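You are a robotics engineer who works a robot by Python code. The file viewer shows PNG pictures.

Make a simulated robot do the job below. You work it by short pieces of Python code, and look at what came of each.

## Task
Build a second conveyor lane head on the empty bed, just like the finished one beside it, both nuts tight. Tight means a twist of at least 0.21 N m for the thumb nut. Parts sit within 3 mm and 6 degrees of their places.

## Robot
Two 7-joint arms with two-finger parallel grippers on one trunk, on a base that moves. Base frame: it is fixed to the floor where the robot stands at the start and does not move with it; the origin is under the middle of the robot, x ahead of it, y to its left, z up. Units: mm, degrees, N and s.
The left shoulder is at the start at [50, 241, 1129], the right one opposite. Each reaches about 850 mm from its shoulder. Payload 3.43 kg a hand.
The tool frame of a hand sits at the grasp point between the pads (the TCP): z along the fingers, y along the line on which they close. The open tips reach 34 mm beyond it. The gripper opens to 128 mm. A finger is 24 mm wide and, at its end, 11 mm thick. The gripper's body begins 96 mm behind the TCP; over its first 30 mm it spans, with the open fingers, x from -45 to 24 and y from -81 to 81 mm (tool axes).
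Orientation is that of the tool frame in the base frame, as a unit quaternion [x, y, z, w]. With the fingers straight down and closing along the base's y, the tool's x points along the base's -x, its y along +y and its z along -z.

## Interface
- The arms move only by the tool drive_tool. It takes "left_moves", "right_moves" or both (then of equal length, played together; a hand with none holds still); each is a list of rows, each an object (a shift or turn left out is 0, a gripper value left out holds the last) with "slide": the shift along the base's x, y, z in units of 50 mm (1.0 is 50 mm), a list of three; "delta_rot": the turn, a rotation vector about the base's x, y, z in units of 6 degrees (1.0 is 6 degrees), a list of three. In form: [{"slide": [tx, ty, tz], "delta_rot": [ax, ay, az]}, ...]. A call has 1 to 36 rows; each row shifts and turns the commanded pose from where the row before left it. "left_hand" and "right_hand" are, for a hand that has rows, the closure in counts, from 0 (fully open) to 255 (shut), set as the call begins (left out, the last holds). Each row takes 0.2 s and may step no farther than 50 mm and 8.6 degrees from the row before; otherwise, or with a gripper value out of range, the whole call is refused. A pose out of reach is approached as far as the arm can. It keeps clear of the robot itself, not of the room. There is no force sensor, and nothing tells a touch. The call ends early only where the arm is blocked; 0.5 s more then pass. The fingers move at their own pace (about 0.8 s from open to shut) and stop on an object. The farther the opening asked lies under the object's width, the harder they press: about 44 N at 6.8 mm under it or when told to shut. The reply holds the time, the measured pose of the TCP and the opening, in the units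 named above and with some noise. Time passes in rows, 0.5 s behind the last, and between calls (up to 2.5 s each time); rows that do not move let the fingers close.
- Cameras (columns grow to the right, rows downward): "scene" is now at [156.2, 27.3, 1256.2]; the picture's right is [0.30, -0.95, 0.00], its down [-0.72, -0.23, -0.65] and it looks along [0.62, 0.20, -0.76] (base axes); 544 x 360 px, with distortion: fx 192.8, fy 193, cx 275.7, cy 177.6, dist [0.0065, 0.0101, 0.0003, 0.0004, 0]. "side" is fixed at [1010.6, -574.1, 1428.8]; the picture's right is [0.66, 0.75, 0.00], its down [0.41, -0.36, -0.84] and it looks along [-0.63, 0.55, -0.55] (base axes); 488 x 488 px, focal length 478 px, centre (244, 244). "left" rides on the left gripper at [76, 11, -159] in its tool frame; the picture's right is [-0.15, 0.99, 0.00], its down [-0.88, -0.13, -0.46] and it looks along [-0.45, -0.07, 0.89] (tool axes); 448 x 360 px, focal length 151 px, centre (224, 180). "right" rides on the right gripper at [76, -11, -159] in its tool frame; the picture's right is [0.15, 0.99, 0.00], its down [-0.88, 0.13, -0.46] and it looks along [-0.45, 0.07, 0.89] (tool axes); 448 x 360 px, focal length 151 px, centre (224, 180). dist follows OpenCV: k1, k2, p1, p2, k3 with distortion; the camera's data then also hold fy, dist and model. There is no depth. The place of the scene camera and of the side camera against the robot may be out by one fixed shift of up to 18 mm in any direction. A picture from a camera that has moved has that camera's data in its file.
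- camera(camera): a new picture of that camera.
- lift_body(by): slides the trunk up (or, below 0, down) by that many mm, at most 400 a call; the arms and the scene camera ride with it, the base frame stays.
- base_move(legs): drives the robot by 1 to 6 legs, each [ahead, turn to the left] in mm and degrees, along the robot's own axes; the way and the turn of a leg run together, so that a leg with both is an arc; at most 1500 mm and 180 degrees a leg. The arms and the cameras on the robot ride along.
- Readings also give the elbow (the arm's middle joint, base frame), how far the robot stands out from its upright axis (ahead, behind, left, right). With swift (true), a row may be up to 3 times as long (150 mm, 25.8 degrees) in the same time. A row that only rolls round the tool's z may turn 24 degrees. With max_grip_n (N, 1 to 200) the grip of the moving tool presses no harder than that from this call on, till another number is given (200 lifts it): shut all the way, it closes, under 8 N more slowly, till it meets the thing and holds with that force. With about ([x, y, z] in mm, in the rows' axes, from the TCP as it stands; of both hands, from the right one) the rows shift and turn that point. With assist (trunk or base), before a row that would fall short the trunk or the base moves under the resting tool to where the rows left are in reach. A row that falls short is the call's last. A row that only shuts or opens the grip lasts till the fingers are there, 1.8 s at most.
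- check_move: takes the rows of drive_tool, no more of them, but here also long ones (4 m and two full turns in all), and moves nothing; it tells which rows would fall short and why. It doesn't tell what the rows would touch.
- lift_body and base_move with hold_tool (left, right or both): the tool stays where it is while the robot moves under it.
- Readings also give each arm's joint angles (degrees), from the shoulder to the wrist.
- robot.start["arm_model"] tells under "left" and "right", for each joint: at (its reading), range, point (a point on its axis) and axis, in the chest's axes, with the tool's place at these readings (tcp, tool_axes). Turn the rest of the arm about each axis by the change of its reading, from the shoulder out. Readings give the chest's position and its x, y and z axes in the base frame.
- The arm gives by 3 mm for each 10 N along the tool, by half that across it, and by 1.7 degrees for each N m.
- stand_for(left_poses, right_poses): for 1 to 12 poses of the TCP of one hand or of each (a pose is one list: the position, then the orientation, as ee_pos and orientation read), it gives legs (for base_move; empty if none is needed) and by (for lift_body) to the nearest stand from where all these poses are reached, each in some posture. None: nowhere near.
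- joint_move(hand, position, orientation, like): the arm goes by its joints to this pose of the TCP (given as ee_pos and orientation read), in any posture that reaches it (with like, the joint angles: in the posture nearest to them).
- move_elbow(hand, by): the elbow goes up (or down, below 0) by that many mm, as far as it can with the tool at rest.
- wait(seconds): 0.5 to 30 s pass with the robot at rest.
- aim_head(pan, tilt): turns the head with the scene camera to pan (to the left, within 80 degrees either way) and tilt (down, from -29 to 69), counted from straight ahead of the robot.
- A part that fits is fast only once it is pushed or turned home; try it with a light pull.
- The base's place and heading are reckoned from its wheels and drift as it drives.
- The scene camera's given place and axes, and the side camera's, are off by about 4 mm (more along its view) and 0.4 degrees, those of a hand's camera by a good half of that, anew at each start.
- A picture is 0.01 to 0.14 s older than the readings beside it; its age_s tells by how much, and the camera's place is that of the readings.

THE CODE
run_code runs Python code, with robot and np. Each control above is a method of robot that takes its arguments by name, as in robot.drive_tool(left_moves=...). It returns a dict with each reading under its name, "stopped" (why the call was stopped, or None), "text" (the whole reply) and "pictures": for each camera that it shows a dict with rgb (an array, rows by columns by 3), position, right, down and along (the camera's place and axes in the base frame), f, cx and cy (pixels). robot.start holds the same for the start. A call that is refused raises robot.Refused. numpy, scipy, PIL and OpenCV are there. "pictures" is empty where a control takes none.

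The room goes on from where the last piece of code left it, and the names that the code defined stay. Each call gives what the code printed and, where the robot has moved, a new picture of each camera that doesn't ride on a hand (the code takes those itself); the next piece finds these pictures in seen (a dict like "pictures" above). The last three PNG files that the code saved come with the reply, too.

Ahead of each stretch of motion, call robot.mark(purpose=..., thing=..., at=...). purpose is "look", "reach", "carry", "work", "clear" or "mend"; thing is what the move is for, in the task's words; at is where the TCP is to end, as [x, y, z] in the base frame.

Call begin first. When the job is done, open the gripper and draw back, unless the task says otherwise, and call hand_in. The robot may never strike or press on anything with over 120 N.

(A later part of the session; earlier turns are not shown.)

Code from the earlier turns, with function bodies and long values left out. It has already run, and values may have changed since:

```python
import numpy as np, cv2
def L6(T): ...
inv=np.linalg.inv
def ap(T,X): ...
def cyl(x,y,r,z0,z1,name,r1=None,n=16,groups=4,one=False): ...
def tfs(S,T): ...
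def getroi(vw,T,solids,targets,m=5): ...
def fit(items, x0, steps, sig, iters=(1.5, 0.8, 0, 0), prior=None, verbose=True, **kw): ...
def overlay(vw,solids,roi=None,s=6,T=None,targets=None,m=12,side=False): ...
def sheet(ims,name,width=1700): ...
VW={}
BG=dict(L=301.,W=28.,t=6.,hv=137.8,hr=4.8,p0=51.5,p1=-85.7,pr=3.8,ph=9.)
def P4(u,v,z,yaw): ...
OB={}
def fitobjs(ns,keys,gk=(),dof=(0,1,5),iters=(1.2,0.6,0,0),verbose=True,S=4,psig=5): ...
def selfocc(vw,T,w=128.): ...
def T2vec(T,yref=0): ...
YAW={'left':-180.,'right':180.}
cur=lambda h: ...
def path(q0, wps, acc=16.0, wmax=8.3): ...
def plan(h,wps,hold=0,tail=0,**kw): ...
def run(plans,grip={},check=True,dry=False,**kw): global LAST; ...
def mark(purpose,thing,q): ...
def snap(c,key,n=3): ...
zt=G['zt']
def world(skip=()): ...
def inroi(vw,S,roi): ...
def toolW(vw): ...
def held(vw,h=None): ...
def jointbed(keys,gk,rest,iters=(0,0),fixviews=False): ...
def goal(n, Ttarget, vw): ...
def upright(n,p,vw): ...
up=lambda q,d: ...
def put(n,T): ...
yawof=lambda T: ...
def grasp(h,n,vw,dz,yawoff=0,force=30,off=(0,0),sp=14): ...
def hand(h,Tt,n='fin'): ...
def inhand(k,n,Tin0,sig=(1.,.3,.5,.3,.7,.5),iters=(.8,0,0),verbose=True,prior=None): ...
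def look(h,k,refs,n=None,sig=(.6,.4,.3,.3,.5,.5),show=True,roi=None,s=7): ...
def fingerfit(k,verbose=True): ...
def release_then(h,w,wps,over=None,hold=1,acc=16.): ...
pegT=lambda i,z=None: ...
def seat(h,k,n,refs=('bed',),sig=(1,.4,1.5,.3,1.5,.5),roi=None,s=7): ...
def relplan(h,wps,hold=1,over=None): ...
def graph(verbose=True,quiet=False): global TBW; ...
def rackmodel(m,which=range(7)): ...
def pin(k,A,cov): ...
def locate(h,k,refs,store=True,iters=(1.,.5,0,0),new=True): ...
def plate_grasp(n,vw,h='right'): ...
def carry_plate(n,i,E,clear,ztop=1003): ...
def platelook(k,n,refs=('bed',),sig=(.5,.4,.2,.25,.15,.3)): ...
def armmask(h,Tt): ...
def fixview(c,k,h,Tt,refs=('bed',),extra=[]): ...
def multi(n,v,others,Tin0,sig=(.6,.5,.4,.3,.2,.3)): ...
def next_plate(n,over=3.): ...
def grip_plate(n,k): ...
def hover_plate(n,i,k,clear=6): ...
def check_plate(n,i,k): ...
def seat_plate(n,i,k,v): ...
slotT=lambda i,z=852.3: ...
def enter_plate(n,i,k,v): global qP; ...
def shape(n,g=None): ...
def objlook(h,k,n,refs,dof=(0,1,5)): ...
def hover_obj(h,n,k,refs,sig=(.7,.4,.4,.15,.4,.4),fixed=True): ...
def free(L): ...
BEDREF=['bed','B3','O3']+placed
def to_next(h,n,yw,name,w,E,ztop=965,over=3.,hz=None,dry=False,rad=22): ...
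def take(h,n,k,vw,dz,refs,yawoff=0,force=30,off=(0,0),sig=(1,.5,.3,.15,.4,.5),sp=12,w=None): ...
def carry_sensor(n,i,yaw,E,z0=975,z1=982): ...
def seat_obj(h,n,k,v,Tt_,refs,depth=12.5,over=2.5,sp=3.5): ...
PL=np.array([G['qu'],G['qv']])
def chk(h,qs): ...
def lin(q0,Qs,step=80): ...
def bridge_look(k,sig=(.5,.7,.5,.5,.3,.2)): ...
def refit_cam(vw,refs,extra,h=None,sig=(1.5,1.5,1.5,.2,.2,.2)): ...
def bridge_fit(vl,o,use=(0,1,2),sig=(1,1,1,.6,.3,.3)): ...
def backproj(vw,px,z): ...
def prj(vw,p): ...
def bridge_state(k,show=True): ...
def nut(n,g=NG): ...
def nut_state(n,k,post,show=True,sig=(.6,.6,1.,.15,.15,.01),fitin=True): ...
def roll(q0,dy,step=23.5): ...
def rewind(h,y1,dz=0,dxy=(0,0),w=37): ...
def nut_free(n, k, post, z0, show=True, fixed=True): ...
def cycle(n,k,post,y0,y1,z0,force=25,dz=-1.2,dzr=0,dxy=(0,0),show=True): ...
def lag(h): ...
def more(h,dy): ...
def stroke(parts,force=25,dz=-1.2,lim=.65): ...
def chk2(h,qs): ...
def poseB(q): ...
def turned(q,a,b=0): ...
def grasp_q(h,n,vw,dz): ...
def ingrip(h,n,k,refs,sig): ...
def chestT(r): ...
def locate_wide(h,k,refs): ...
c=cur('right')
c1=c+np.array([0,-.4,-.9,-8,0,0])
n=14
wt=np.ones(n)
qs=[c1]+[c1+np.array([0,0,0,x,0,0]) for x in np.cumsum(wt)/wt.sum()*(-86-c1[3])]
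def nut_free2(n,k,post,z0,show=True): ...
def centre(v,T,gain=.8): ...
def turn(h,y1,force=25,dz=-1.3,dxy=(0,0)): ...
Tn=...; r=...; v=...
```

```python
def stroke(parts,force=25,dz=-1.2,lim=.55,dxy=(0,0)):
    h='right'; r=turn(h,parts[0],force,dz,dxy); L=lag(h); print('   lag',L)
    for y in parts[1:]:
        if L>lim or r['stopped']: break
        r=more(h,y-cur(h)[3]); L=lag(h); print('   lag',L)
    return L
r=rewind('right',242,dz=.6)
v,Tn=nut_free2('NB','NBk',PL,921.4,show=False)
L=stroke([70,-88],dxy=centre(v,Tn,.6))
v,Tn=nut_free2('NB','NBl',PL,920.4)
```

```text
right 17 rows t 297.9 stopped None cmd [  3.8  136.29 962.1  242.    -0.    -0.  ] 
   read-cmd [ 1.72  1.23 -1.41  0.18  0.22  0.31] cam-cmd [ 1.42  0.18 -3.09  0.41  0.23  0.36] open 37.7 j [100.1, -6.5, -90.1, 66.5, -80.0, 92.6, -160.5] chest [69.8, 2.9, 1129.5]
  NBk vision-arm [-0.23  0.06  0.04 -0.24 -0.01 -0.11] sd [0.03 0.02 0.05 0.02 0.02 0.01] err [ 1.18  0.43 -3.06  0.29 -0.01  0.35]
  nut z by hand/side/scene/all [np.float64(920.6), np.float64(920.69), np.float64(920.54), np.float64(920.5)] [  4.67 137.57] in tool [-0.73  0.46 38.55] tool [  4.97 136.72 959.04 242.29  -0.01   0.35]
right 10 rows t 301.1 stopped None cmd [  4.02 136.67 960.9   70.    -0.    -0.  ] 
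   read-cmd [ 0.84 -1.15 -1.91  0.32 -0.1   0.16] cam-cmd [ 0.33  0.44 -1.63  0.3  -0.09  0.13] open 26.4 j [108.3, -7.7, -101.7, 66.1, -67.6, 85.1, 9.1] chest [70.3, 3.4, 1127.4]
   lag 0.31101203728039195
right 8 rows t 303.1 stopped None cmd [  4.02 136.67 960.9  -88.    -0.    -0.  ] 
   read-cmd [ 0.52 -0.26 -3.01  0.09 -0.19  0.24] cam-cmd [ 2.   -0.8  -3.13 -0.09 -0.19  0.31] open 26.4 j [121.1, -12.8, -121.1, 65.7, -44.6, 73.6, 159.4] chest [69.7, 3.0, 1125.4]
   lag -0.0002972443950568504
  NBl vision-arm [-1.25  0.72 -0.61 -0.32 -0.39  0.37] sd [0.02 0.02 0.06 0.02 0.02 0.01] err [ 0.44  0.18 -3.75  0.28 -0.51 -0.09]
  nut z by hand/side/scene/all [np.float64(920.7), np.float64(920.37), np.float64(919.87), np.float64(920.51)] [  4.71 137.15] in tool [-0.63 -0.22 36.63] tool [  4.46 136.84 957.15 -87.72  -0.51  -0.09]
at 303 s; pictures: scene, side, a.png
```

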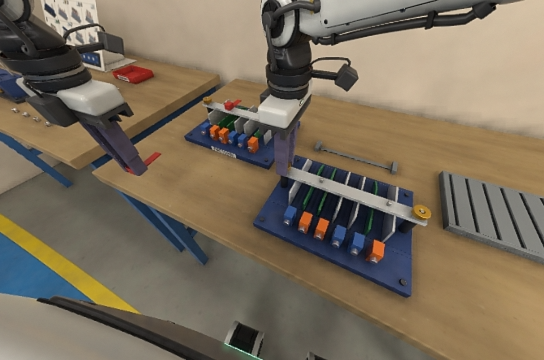

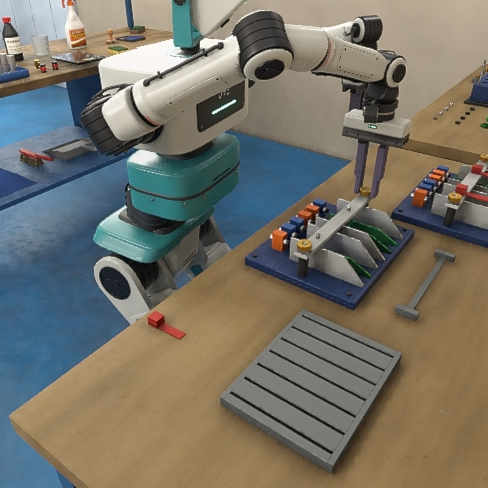

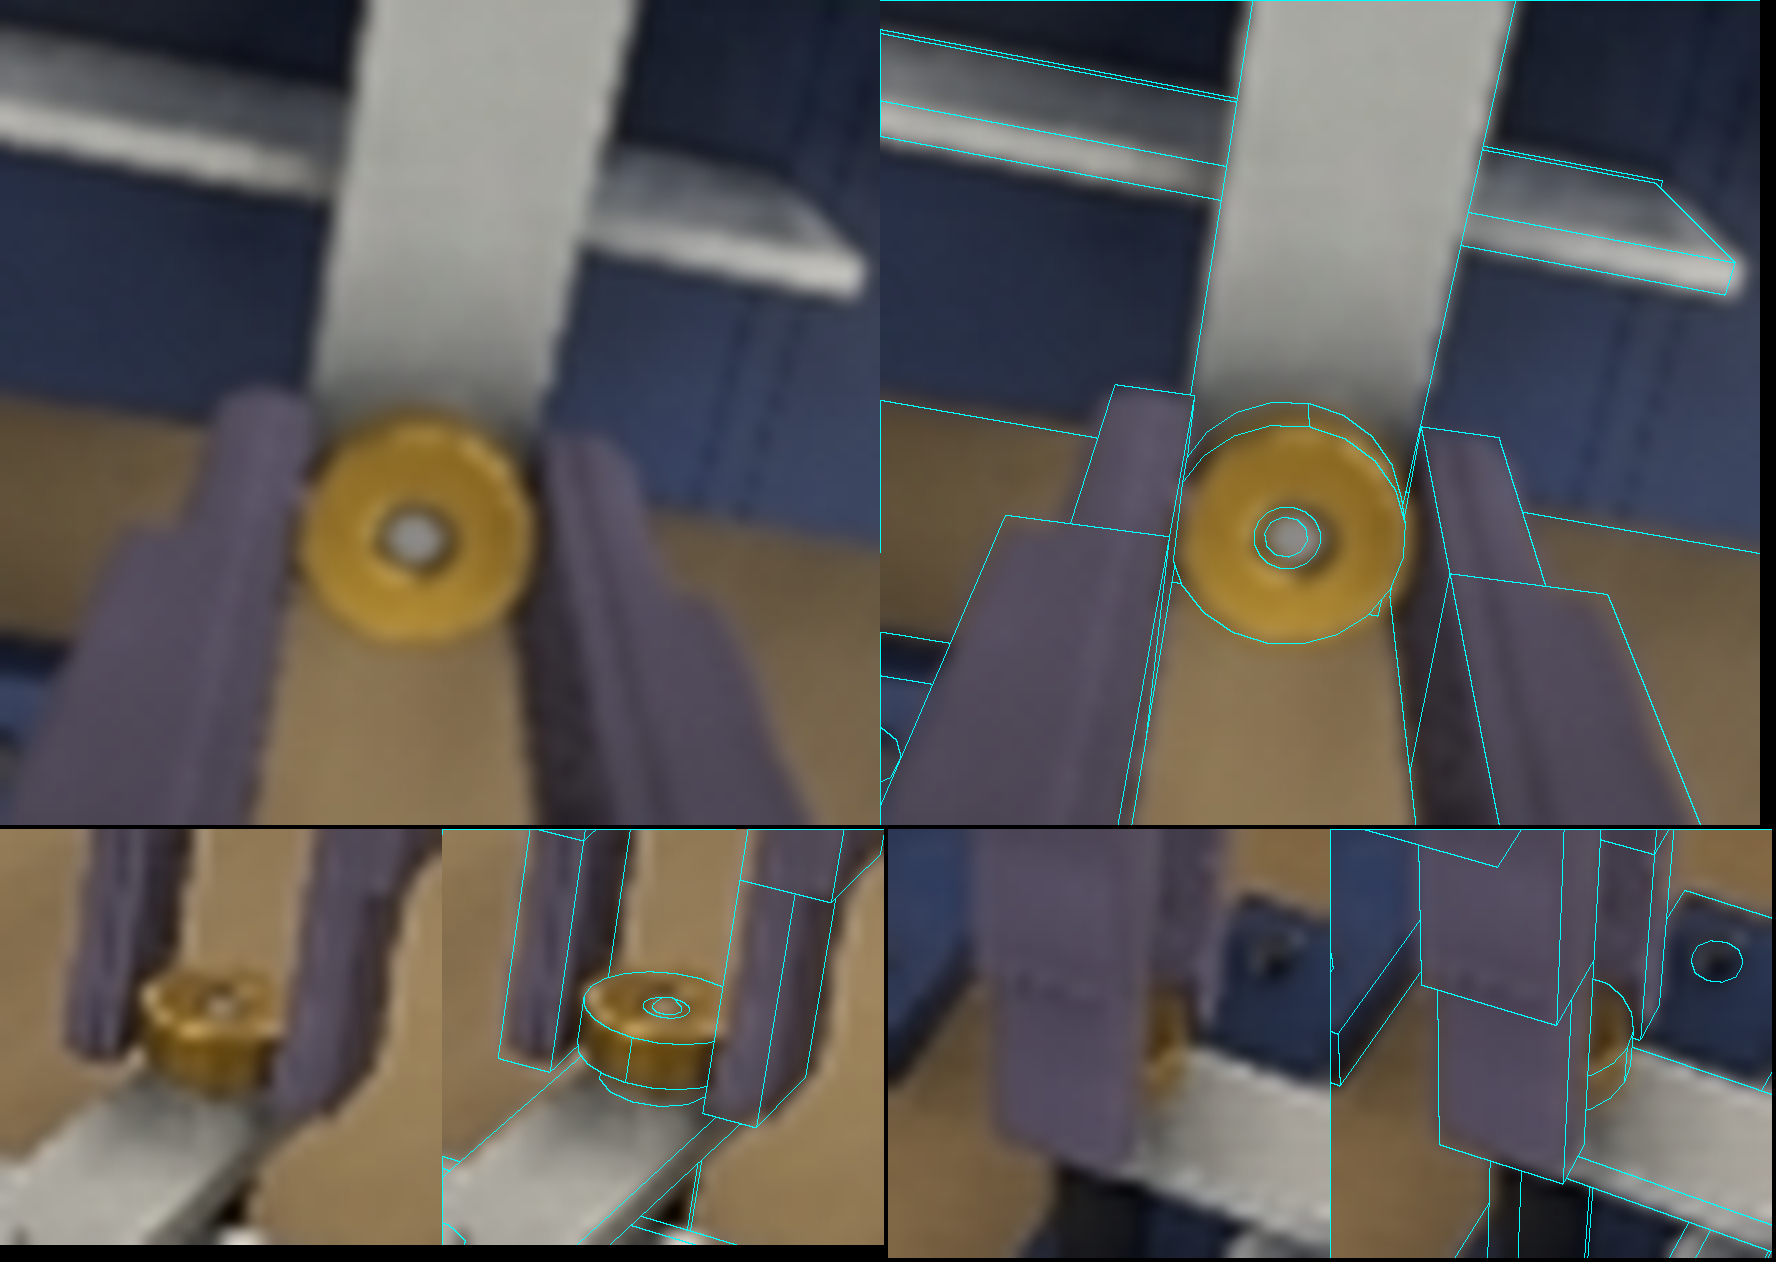

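```python
r=rewind('right',242,dz=.6)
v,Tn=nut_free2('NB','NBm',PL,920,show=False)
L=stroke([140,65,-10,-85],force=42,dz=-.5,lim=.8,dxy=centre(v,Tn,.6))
v,Tn=nut_free2('NB','NBn',PL,920)
```

```text
right 17 rows t 307.4 stopped None cmd [  4.02 136.67 961.5  242.    -0.    -0.  ] 
   read-cmd [ 0.23 -0.19 -1.81  0.59 -0.05  0.06] cam-cmd [ 1.45 -0.08 -2.57  0.61  0.12 -0.01] open 37.4 j [100.2, -6.7, -90.1, 66.3, -80.2, 92.7, -160.8] chest [71.2, 2.9, 1127.6]
  NBm vision-arm [-0.33  0.13 -0.05 -0.22 -0.36  0.02] sd [0.03 0.02 0.05 0.02 0.02 0.01] err [ 0.84  0.22 -2.62  0.63 -0.1  -0.37]
  nut z by hand/side/scene/all [np.float64(920.08), np.float64(920.54), np.float64(920.03), np.float64(920.07)] [  4.51 137.2 ] in tool [-0.06  0.71 38.81] tool [  4.86 136.89 958.88 242.63  -0.1   -0.37]
right 7 rows t 309.4 stopped None cmd [  3.92 136.76 961.   140.    -0.    -0.  ] 
   read-cmd [ 1.46 -0.74 -2.31  0.06  0.   -0.09] cam-cmd [ 0.72 -0.4  -1.56  0.05 -0.07 -0.05] open 26.3 j [104.7, -6.9, -96.1, 66.4, -73.7, 88.8, -59.2] chest [70.0, 2.6, 1125.0]
   lag 0.05709315898809564
right 5 rows t 310.8 stopped None cmd [  3.92 136.76 961.    65.    -0.    -0.  ] 
   read-cmd [ 0.49 -0.93 -1.11  0.69 -0.3   0.06] cam-cmd [ 1.08  0.39 -0.3   0.77 -0.36  0.08] open 26.3 j [108.4, -7.8, -101.8, 66.0, -67.5, 85.3, 13.7] chest [69.8, 2.2, 1126.1]
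   lag 0.7276960761212621
right 5 rows t 312.1 stopped None cmd [  3.92 136.76 961.   -10.    -0.    -0.  ] 
   read-cmd [-0.98 -0.18 -1.61  0.92 -0.48  0.26] cam-cmd [ 1.58  0.52 -1.43  1.08 -0.31  0.27] open 26.4 j [113.7, -9.5, -109.6, 65.5, -58.4, 80.5, 85.5] chest [69.6, 1.7, 1125.1]
   lag 0.9963260545586934
  NBn vision-arm [-0.3   0.75 -1.05 -0.29 -0.31  0.36] sd [0.04 0.02 0.06 0.02 0.02 0.01] err [ 1.04  1.5  -2.48  1.44 -0.6  -0.04]
  nut z by hand/side/scene/all [np.float64(921.17), np.float64(920.0), np.float64(918.47), np.float64(920.98)] [  4.25 137.32] in tool [-0.65  0.64 37.55] tool [  4.96 138.25 958.52  -8.56  -0.6   -0.04]
at 312 s; pictures: scene, side, a.png
```

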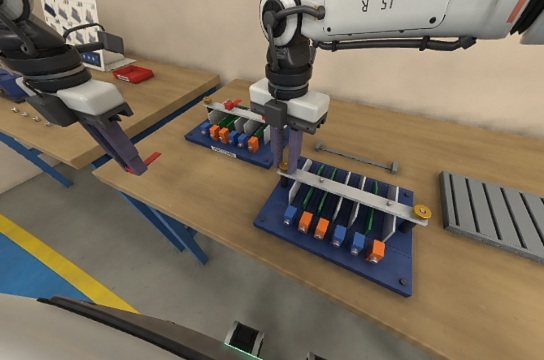

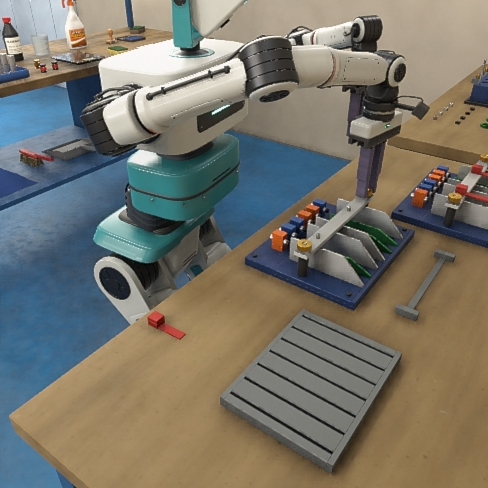

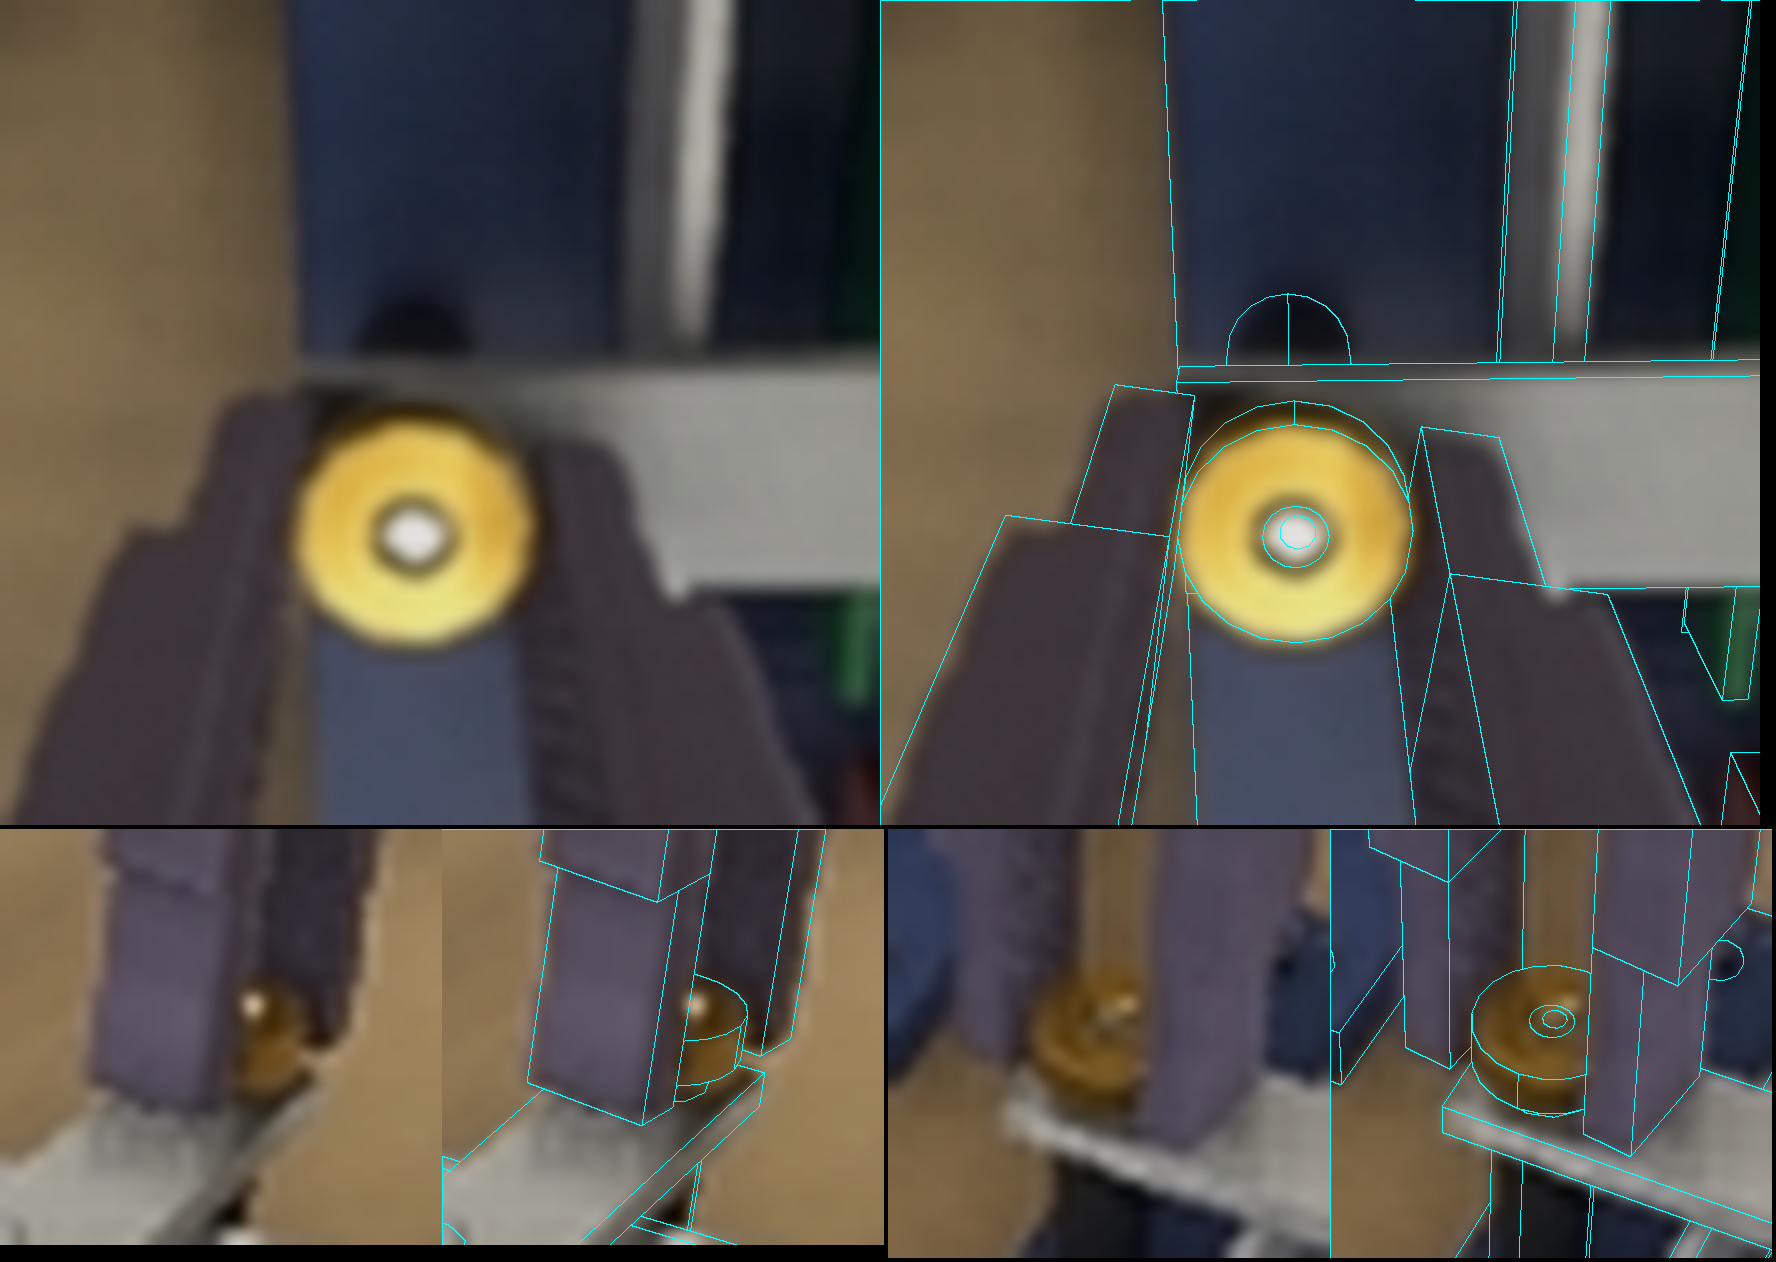

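```python
put('NB',P4(4.7,137.15,920.3,0)); BEDREF.append('NB')
def pinfit(keys,v0):
    items=[]; zb0=913.7+BG['t']
    def pinS(x): return [cyl(4.8+x[0],v0+x[1],4.0+x[3],zb0,zb0+8+x[2],'pn_',n=14,one=True),cyl(4.8+x[0],v0+x[1],4.0+x[3],zb0+8+x[2],zb0+10.5+x[2],'pn_tip',r1=2.0+x[3],n=14,one=True)]
    plate_=[s for s in tfs(shape('BR'),OB['BR']['T']) if 'pin' not in s.name]
    for k in keys:
        vw=VW[k]; S0=pinS(np.zeros(4))
        try: roi=getroi(vw,vw.T,S0,('pn_',),10)
        except Exception as e: continue
        base=inroi(vw,world(skip=('BR','NA','NB'))+plate_+selfocc(vw,vw.T),roi)
        items.append((vw,lambda x,vw=vw,base=base:(vw.T,pinS(x)+base),('pn_',)))
    x,cov=fit(items,np.zeros(4),[.35,.35,.5,.3],[1.5,1.5,2,.5],iters=(.4,0,0),S=5,verbose=False); print(v0,'pin',4.8+x[0],v0+x[1],'dh,dr',x[2:],'sd',np.sqrt(np.diag(cov)))
    return np.array([4.8+x[0],v0+x[1]]),pinS(x)
print([s.name for s in shape('BR')])
PIN0,S0=pinfit(['NBt1','NBc','NBe','NBf','NBg','NBj','NBl','NBn','BRj','NBad'],51)
PIN1,S1=pinfit(['BRjr','NAh','NAj','NAk','NAl','NAm','NAn','NBad','NBt0','NAi'],-85)
sheet([overlay(VW[k],S0,targets=('pn_',),s=14,side=True,m=6) for k in ('NBc','NBj','NBn','BRj','NBad')]+[overlay(VW[k],S1,targets=('pn_',),s=14,side=True,m=6) for k in ('BRjr','NAl','NAn','NBad','NBt0')],'a.png',1900)
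```

```text
['BR_', 'BR_hole', 'BR_hole', 'BR_pin', 'BR_pintip', 'BR_pin', 'BR_pintip']
51 pin 4.733928271406103 50.92334589081806 dh,dr [ 0.72 -0.31] sd [0.08 0.1  0.26 0.07]
-85 pin 5.021775730168658 -85.25458145653074 dh,dr [ 1.16 -0.01] sd [0.07 0.07 0.22 0.06]
at 312 s; pictures: a.png
```

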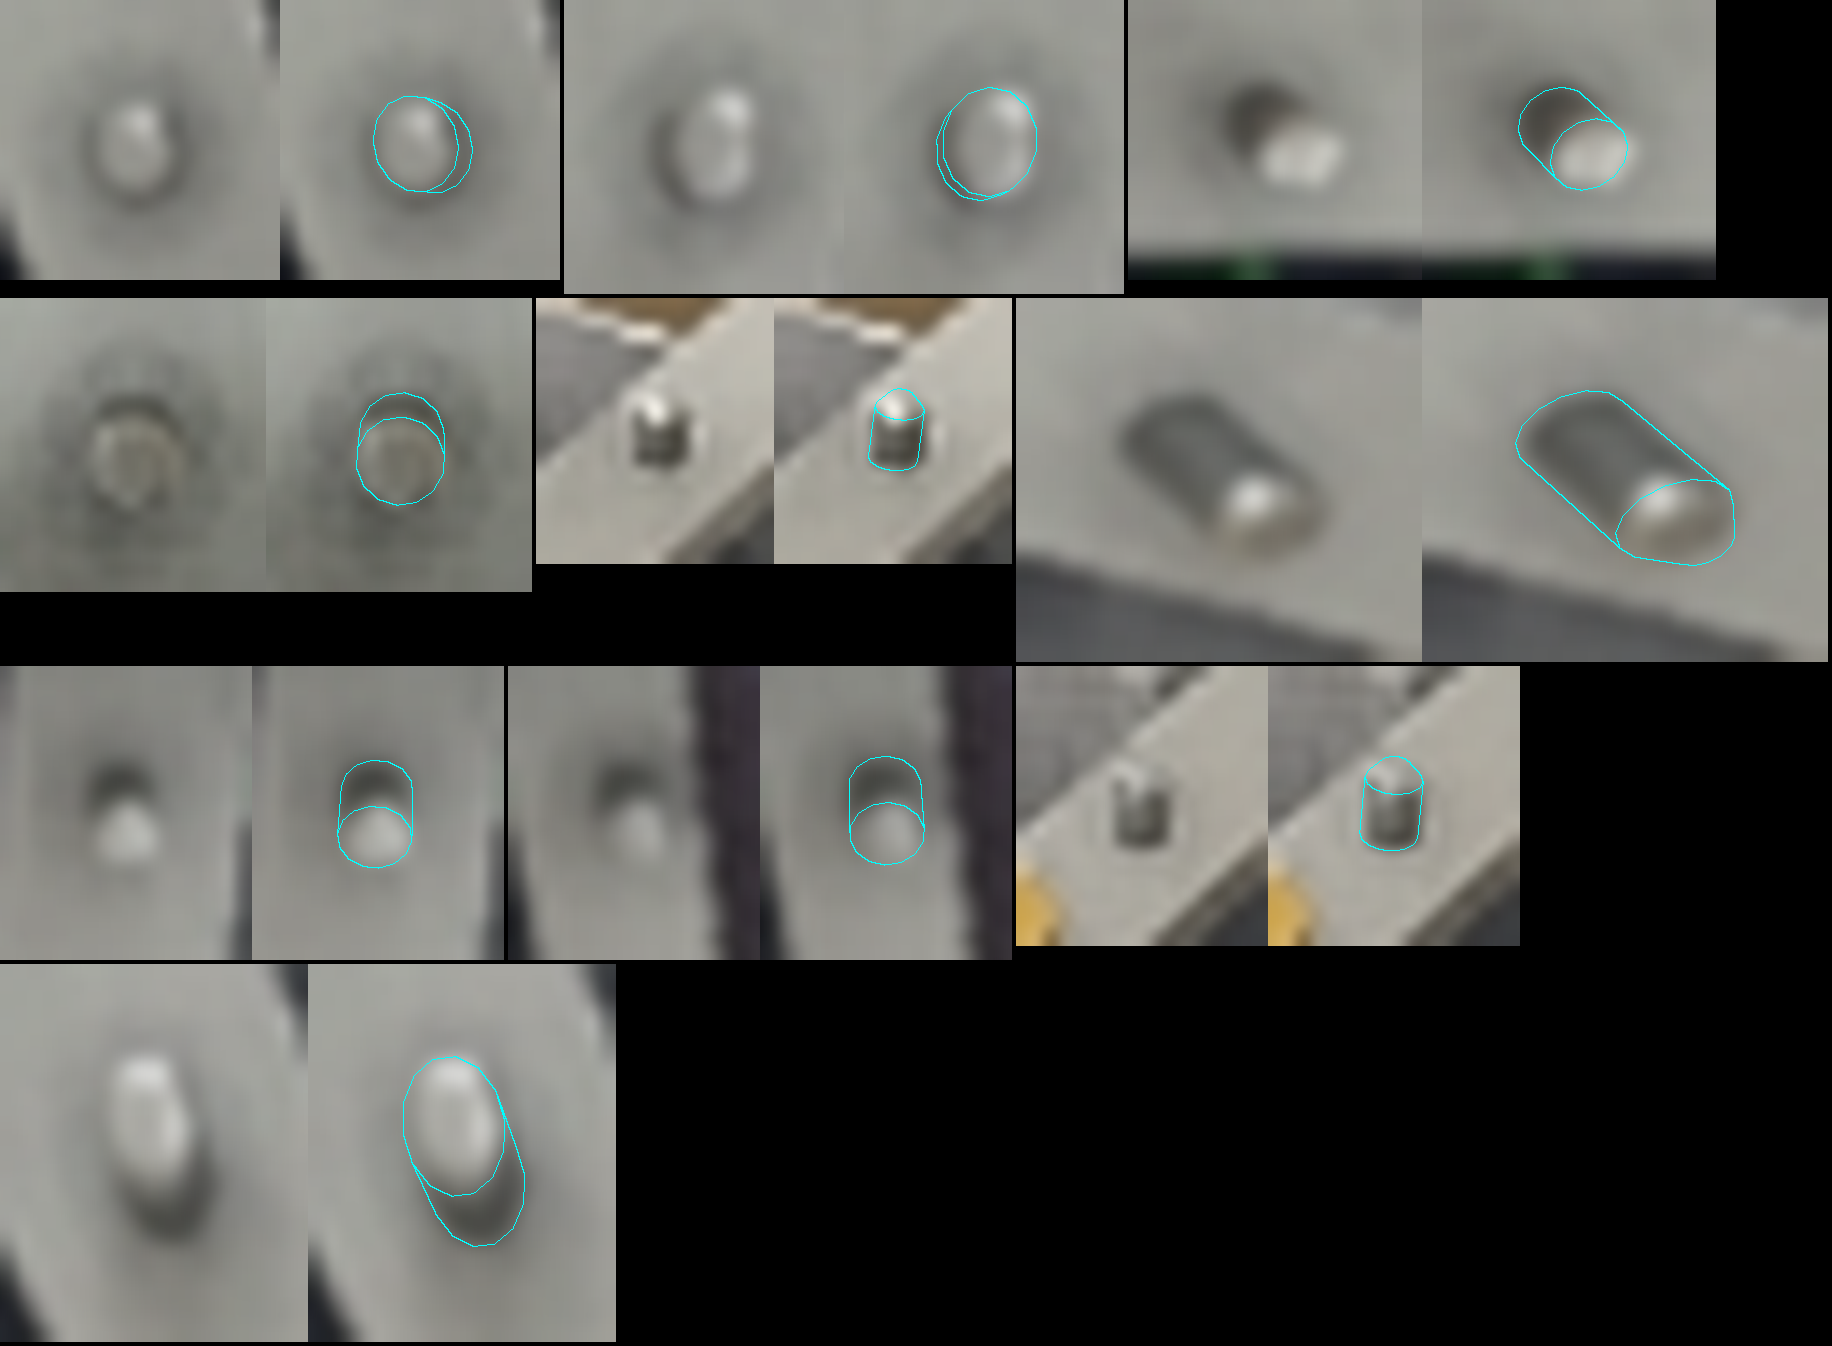

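```python
BG['ph']=11.3; BG['pr']=4.0; BG['p0']=51.25; BG['p1']=-84.9
ZF=913.7+BG['t']
cr=cur('right'); cl=cur('left'); pfr=OB['FR']['T'][:3,3]; Er=np.array([1.5,-.5,-1,0,0,0]); El=np.array([.8,.5,-2.5,0,0,0])
qr=np.array([pfr[0],pfr[1],zt+17+12+34,yawof(OB['FR']['T']),0,0])-Er
pr=[cr]+path(cr,[(np.r_[cr[:2],994,cr[3:]],20,14),(np.r_[-15,-200,990,-3,0,0],46,60),(np.r_[qr[0],qr[1],965,qr[3:]],46,35),(qr,20)])
qf=T2vec(P4(PIN0[0],PIN0[1],ZF,0)@inv(OB['FL']['Tin']),0); qf[4:]=0; hv=up(qf-El,937.5-ZF)
pl=[cl]*8+path(cl,[(np.r_[hv[0],hv[1],995,hv[3:]],40,14),(hv,12)])
print(len(pr),len(pl),qf)
for i in range(0,max(len(pr),len(pl)),2): print(i,np.round(pr[min(i,len(pr)-1)][:4]),np.round(pl[min(i,len(pl)-1)][:4]))
run({'left':pl,'right':pr},dry=True)
```

```text
19 21 [  4.63  51.02 958.34  -0.12   0.     0.  ]
0 [  4. 137. 961. -10.] [-157.  406.  985.    4.]
2 [  4. 135. 988. -10.] [-157.  406.  985.    4.]
4 [ -0.  63. 993.  -8.] [-157.  406.  985.    4.]
6 [ -5. -25. 992.  -7.] [-157.  406.  985.    4.]
8 [ -10. -113.  991.   -5.] [-154.  399.  985.    4.]
10 [ -23. -200.  988.   -3.] [-130.  346.  987.    4.]
12 [ -65. -276.  980.   -1.] [-98. 276. 989.   3.]
14 [-114. -349.  970.    1.] [-66. 205. 991.   2.]
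16 [-140. -388.  935.    2.] [-35. 135. 993.   1.]
18 [-140. -389.  909.    2.] [ -4.  67. 995.   0.]
20 [-140. -389.  909.    2.] [  4.  51. 978.  -0.]
21 rows: every row is in reach
at 312 s; pictures: scene, side
```

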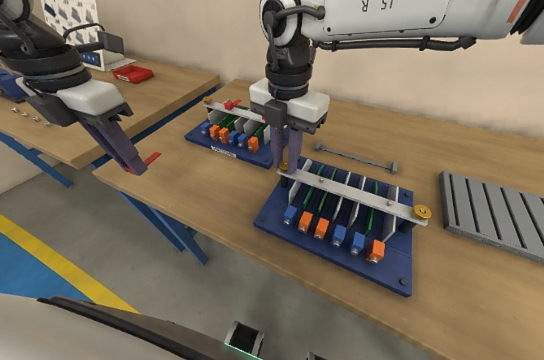

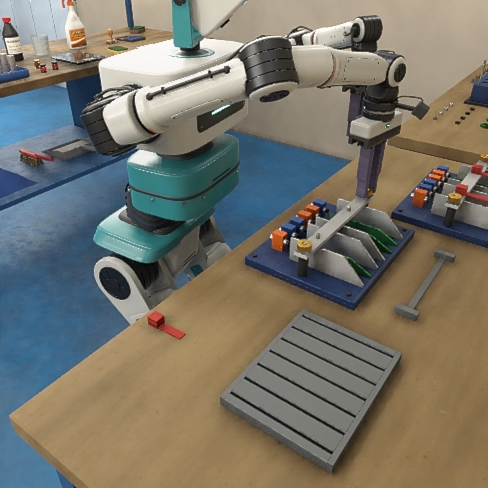

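```python
mark('carry','red flag',qf)
r=run({'left':pl,'right':pr},grip={'right':37})
vl=hover_obj('left','FL','FL',BEDREF,sig=(.6,.4,.4,.15,.4,.4))
```

```text
left 21 rows t 317.2 stopped None cmd [  3.83  50.52 977.98  -0.12   0.     0.  ] 
   read-cmd [-0.81  1.02 -2.72  0.11 -0.05  0.06] cam-cmd [ 0.06  0.32 -2.47  0.06 -0.06  0.03] open 18.9 j [97.8, 14.0, -84.5, 89.5, -82.5, 97.4, 67.8] chest [69.5, 3.0, 1129.7]
right 21 rows t 317.2 stopped None cmd [-140.39 -388.67  909.42    1.59    0.      0.  ] 
   read-cmd [ 1.47  1.02 -1.75  0.36 -0.07 -0.17] cam-cmd [ 1.26 -0.08 -3.06  0.32 -0.16 -0.2 ] open 36.9 j [121.0, 110.5, -110.6, 140.5, -90.1, 103.5, 38.5] chest [69.5, 3.0, 1129.7]
  FLc vision-arm [ 0.79  1.57  0.25 -0.12 -0.37  0.17] sd [0.04 0.02 0.04 0.02 0.02 0.01] err [ 0.55  1.98 -2.22  0.23 -0.17 -0.35]
 fit [-0.11 -0.16 -0.73 -0.06  0.33 -0.31] sd [0.1  0.07 0.12 0.14 0.24 0.16] last 0.08 [(3.6, 810), (3.0, 346), (4.0, 338)]
  multi: in hand [ 0.03  0.16 38.57] [-0.09  0.2  -0.19] at [  4.65  52.23 937.19  -0.27  -0.14  -0.07]
at 317 s; pictures: scene, side, a.png
```

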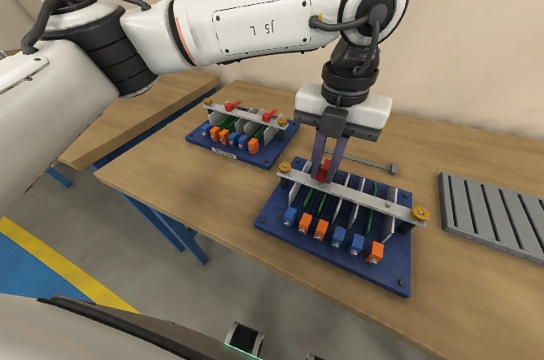

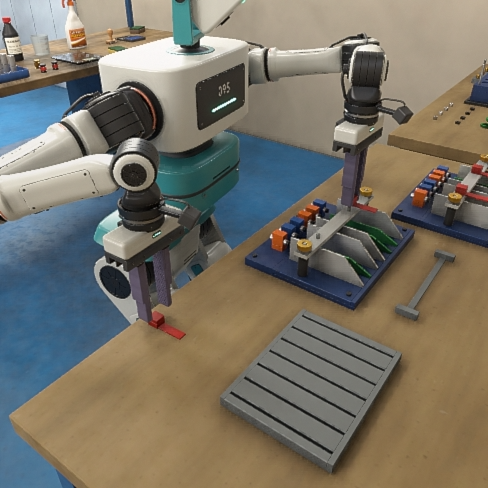

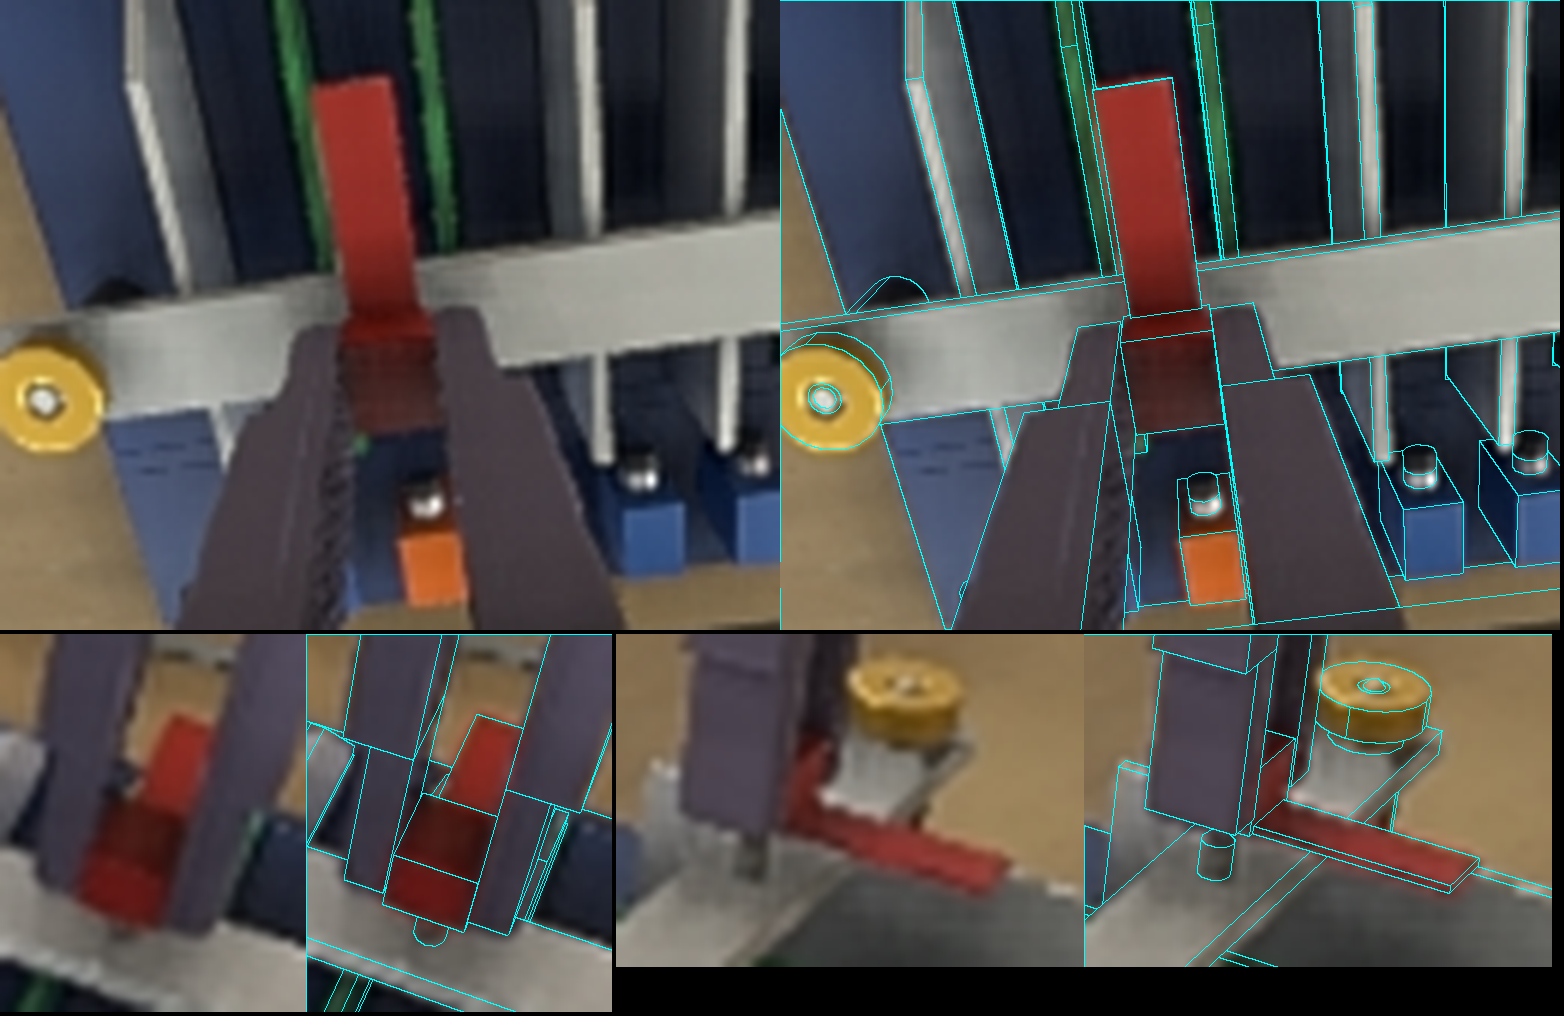

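```python
vr=locate('right','FRa',['rack','bed','FR'],store=False); fitobjs(['FR'],['FRa'],dof=(0,1,5),iters=(.8,0,0),psig=2)
sheet([overlay(vr,world()+hand('right',toolW(vr)),roi=(160,90,290,215),s=6,side=True)],'b.png',1900)
tr,Er=grasp_q('right','FR',vr,4)
TFL=P4(PIN0[0],PIN0[1],ZF,0); q=goal('FL',TFL,vl); c=cur('left'); q[4:]=c[4:]; print('corr',q-c); h0=c[2]-q[2]
r=run({'left':plan('left',[(up(q,h0-1.5),3,1),(up(q,7),3)]),'right':plan('right',[(tr-Er,9)])})
vl=locate('left','FLe',BEDREF,store=False); Tin=inhand('FLe','FL',OB['FL']['Tin'],sig=(.7,.3,1.5,.15,1,.4),iters=(.4,0),verbose=False)
print('no-slip',L6(toolW(vl)@OB['FL']['Tin']),'seen',L6(toolW(vl)@Tin))
vr=locate('right','FRb0',['rack','bed','FR'],store=False); dr=T2vec(toolW(vr),YAW['right'])-tr; print(dr)
s_=snap('side','FLed'); S=world()+held(vl,'left')+hand('left',toolW(vl))
sheet([overlay(vl,S,roi=(170,105,280,200),s=7,side=True),overlay(s_,S,targets=('FL_',),s=10,side=True,m=8)],'a.png',1900)
```

```text
FRa vision-arm [-0.12  1.36 -0.64  0.28 -0.17  0.16] sd [0.09 0.08 0.25 0.07 0.06 0.03] err [ 1.    1.06 -3.7   0.47  0.12 -0.37]
FR [-138.8  -389.21  845.49   -0.     -0.      1.83] moved [ 0.08 -0.04  0.24] sd [0.12 0.13 0.3 ]
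corr [  0.18  -1.48 -16.83   0.07   0.     0.  ]
left 4 rows t 318.4 stopped None cmd [  4.01  49.03 968.15  -0.05  -0.    -0.  ] 
   read-cmd [-0.15  0.87 -1.19  0.15 -0.06 -0.05] cam-cmd [-0.39  2.12 -2.27 -0.01 -0.04 -0.16] open 18.9 j [97.0, 14.0, -85.0, 89.9, -83.3, 96.5, 68.1] chest [69.7, 3.0, 1129.7]
right 4 rows t 318.4 stopped None cmd [-139.82 -389.68  887.12    1.36   -0.06    0.18] 
   read-cmd [ 0.01  0.46 -2.84  0.14  0.01 -0.12] cam-cmd [ 2.51  0.4  -2.29  0.09 -0.01 -0.24] open 36.9 j [118.1, 111.2, -113.9, 140.2, -94.4, 99.1, 37.8] chest [69.7, 3.0, 1129.7]
  FLe vision-arm [ 1.23  0.16  1.42 -0.28 -0.33  0.16] sd [0.04 0.02 0.05 0.02 0.02 0.01] err [ 0.59  2.5  -0.85  0.15 -0.32 -0.49]
no-slip [  4.96  51.16 928.73  -0.41  -0.29  -0.08] seen [  4.98  51.01 929.39  -0.42  -0.83   0.06]
  FRb0 vision-arm [-1.17  0.83 -2.17  0.24 -0.17  0.15] sd [0.11 0.1  0.31 0.08 0.08 0.04] err [ 1.21  1.05 -4.46  0.24  0.22 -0.4 ]
[ 0.21 -0.01 -0.76 -0.23  0.16 -0.22]
at 318 s; pictures: scene, side, b.png, a.png
```

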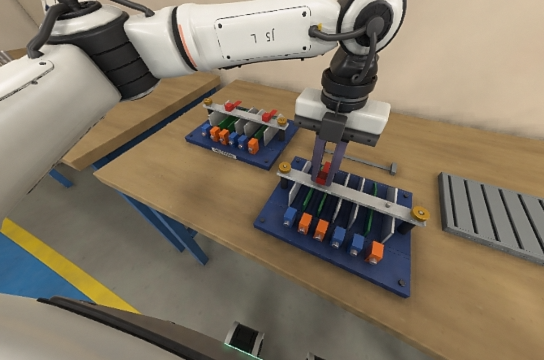

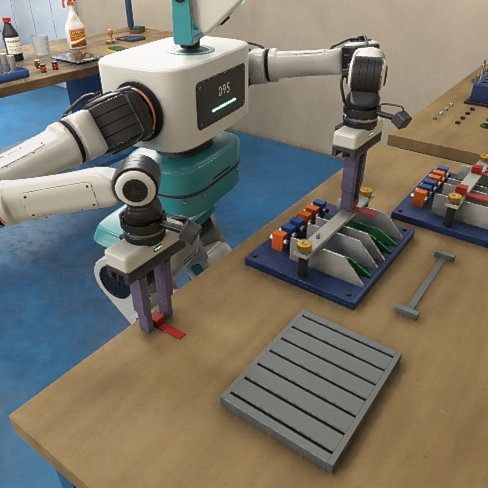

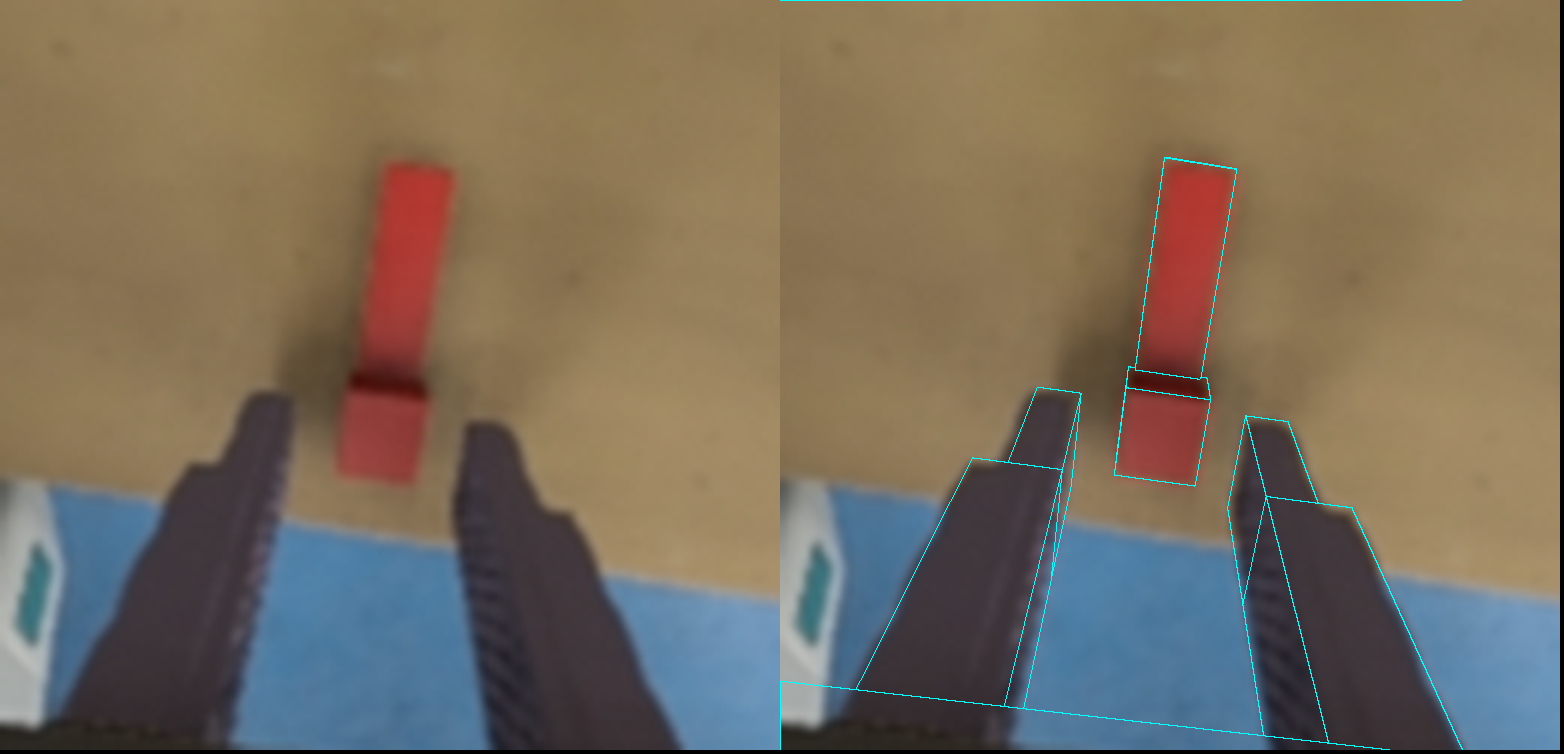

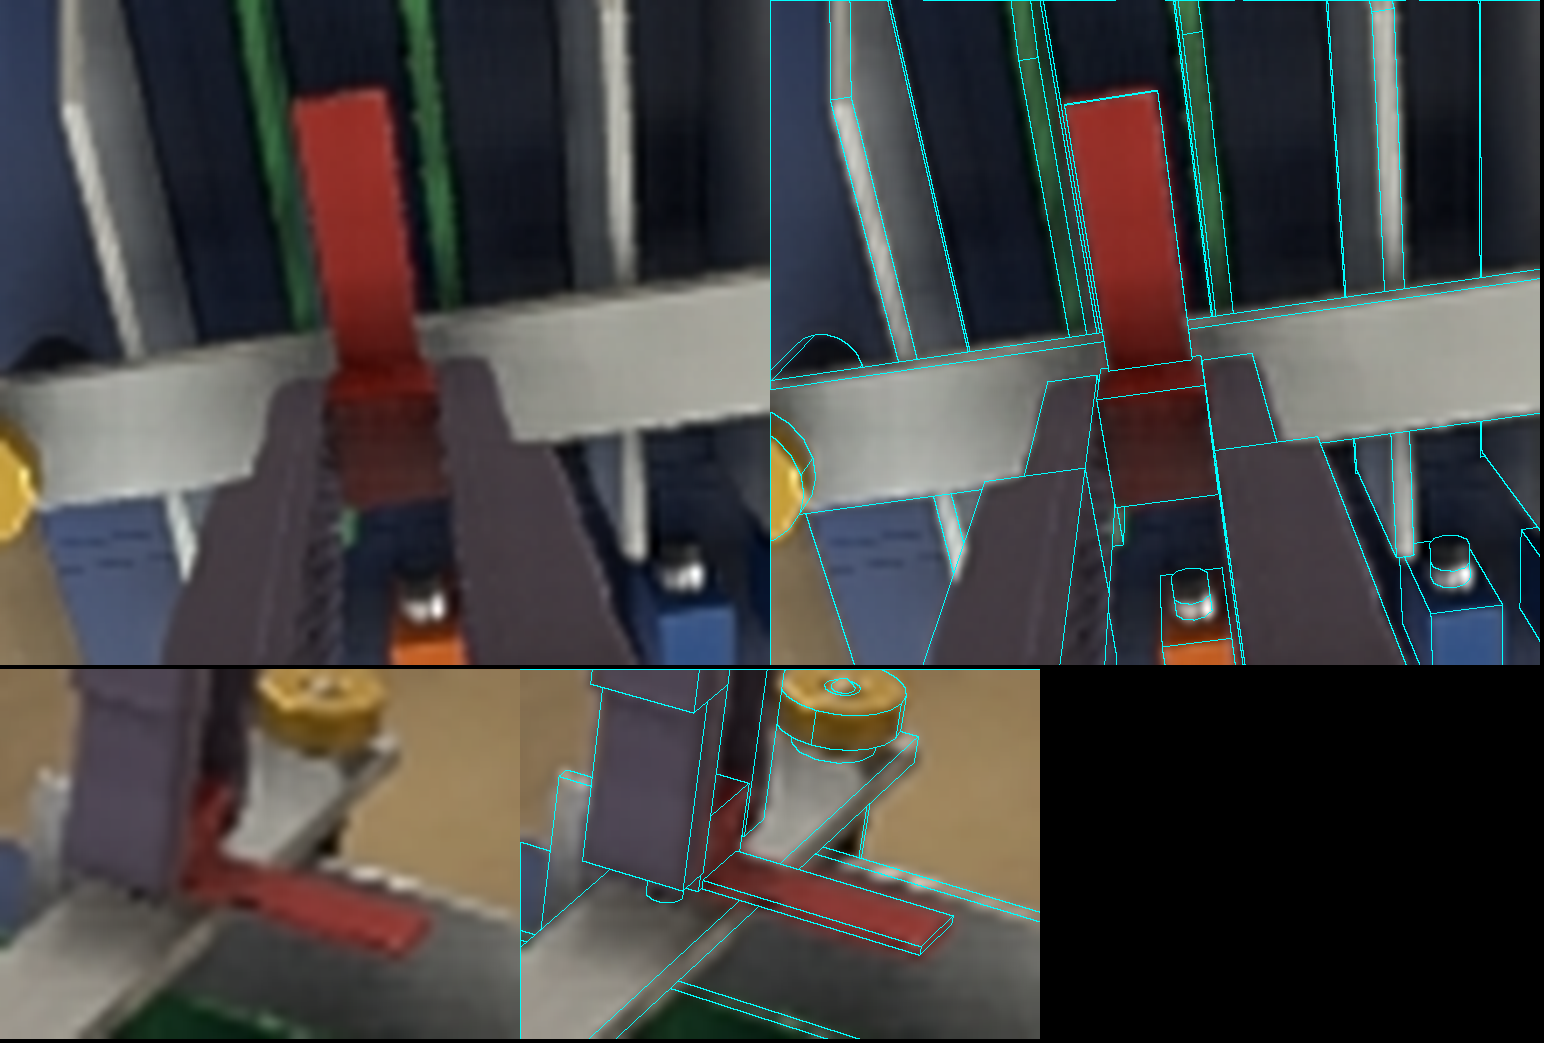

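```python
c=cur('left'); q2=q.copy(); q2[:2]+=[-.1,-.15]
r=run({'left':plan('left',[(up(q2,-2.8),3)]),'right':[cur('right')]},grip={'right':0},max_grip_n=25)
vl=locate('left','FLf',BEDREF,store=False); Tin=inhand('FLf','FL',OB['FL']['Tin'],sig=(.7,.3,1.5,.15,1,.4),iters=(.4,0),verbose=False)
print('no-slip',L6(toolW(vl)@OB['FL']['Tin']),'seen',L6(toolW(vl)@Tin))
s_=snap('side','FLfd'); S=world()+tfs(shape('FL'),TFL)+hand('left',toolW(vl))
sheet([overlay(vl,S,roi=(170,105,280,200),s=7,side=True),overlay(s_,S,targets=('FL_',),s=10,side=True,m=8)],'a.png',1900)
vr=ingrip('right','FR','FRb',['rack','bed'],(1,.5,.4,.15,.3,.6))
sheet([overlay(vr,world()+held(vr,'right')+hand('right',toolW(vr)),roi=(185,100,265,190),s=9,side=True)],'b.png',1900)
```

```text
left 4 rows t 319.7 stopped None cmd [  3.91  48.88 958.35  -0.05  -0.    -0.  ] 
   read-cmd [-0.16  2.37  0.61  0.04 -0.17 -0.04] cam-cmd [ 0.77  1.42  0.78  0.01 -0.23 -0.09] open 18.9 j [96.3, 14.1, -85.5, 90.0, -83.9, 95.8, 67.9] chest [69.4, 2.8, 1129.8]
right 4 rows t 319.7 stopped None cmd [-139.82 -389.68  887.12    1.36   -0.06    0.18] 
   read-cmd [ 0.74  0.5  -2.84  0.14  0.   -0.24] cam-cmd [ 1.51 -1.7  -2.78  0.2   0.03 -0.15] open 19.5 j [118.0, 111.3, -113.9, 140.1, -94.5, 99.0, 37.6] chest [69.4, 2.8, 1129.8]
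  FLf vision-arm [ 0.61  1.06  0.42 -0.12 -0.29  0.09] sd [0.03 0.02 0.04 0.02 0.02 0.01] err [ 1.16  2.58  1.2   0.1  -0.35 -0.38]
no-slip [  5.36  51.07 920.98  -0.44  -0.18  -0.13] seen [  5.36  50.87 921.94  -0.47  -0.65   0.11]
  FRb vision-arm [ 1.24  2.51 -2.43  0.29 -0.1   0.4 ] sd [0.35 0.37 0.53 0.1  0.08 0.08] err [ 2.67  0.59 -5.21  0.6   0.32 -0.25]
  expected [-1.7   0.23 36.41] [-0.26  0.07 -0.12]
 fit [ 1.09  0.31 -0.27  0.01 -0.03  0.37] sd [0.15 0.11 0.33 0.15 0.29 0.25] last 0.13 [(2.6, 822)]
 in hand FR [-0.61  0.45 36.7 ] rot [-0.25  0.04  0.24]
at 320 s; pictures: scene, side, a.png, b.png
```

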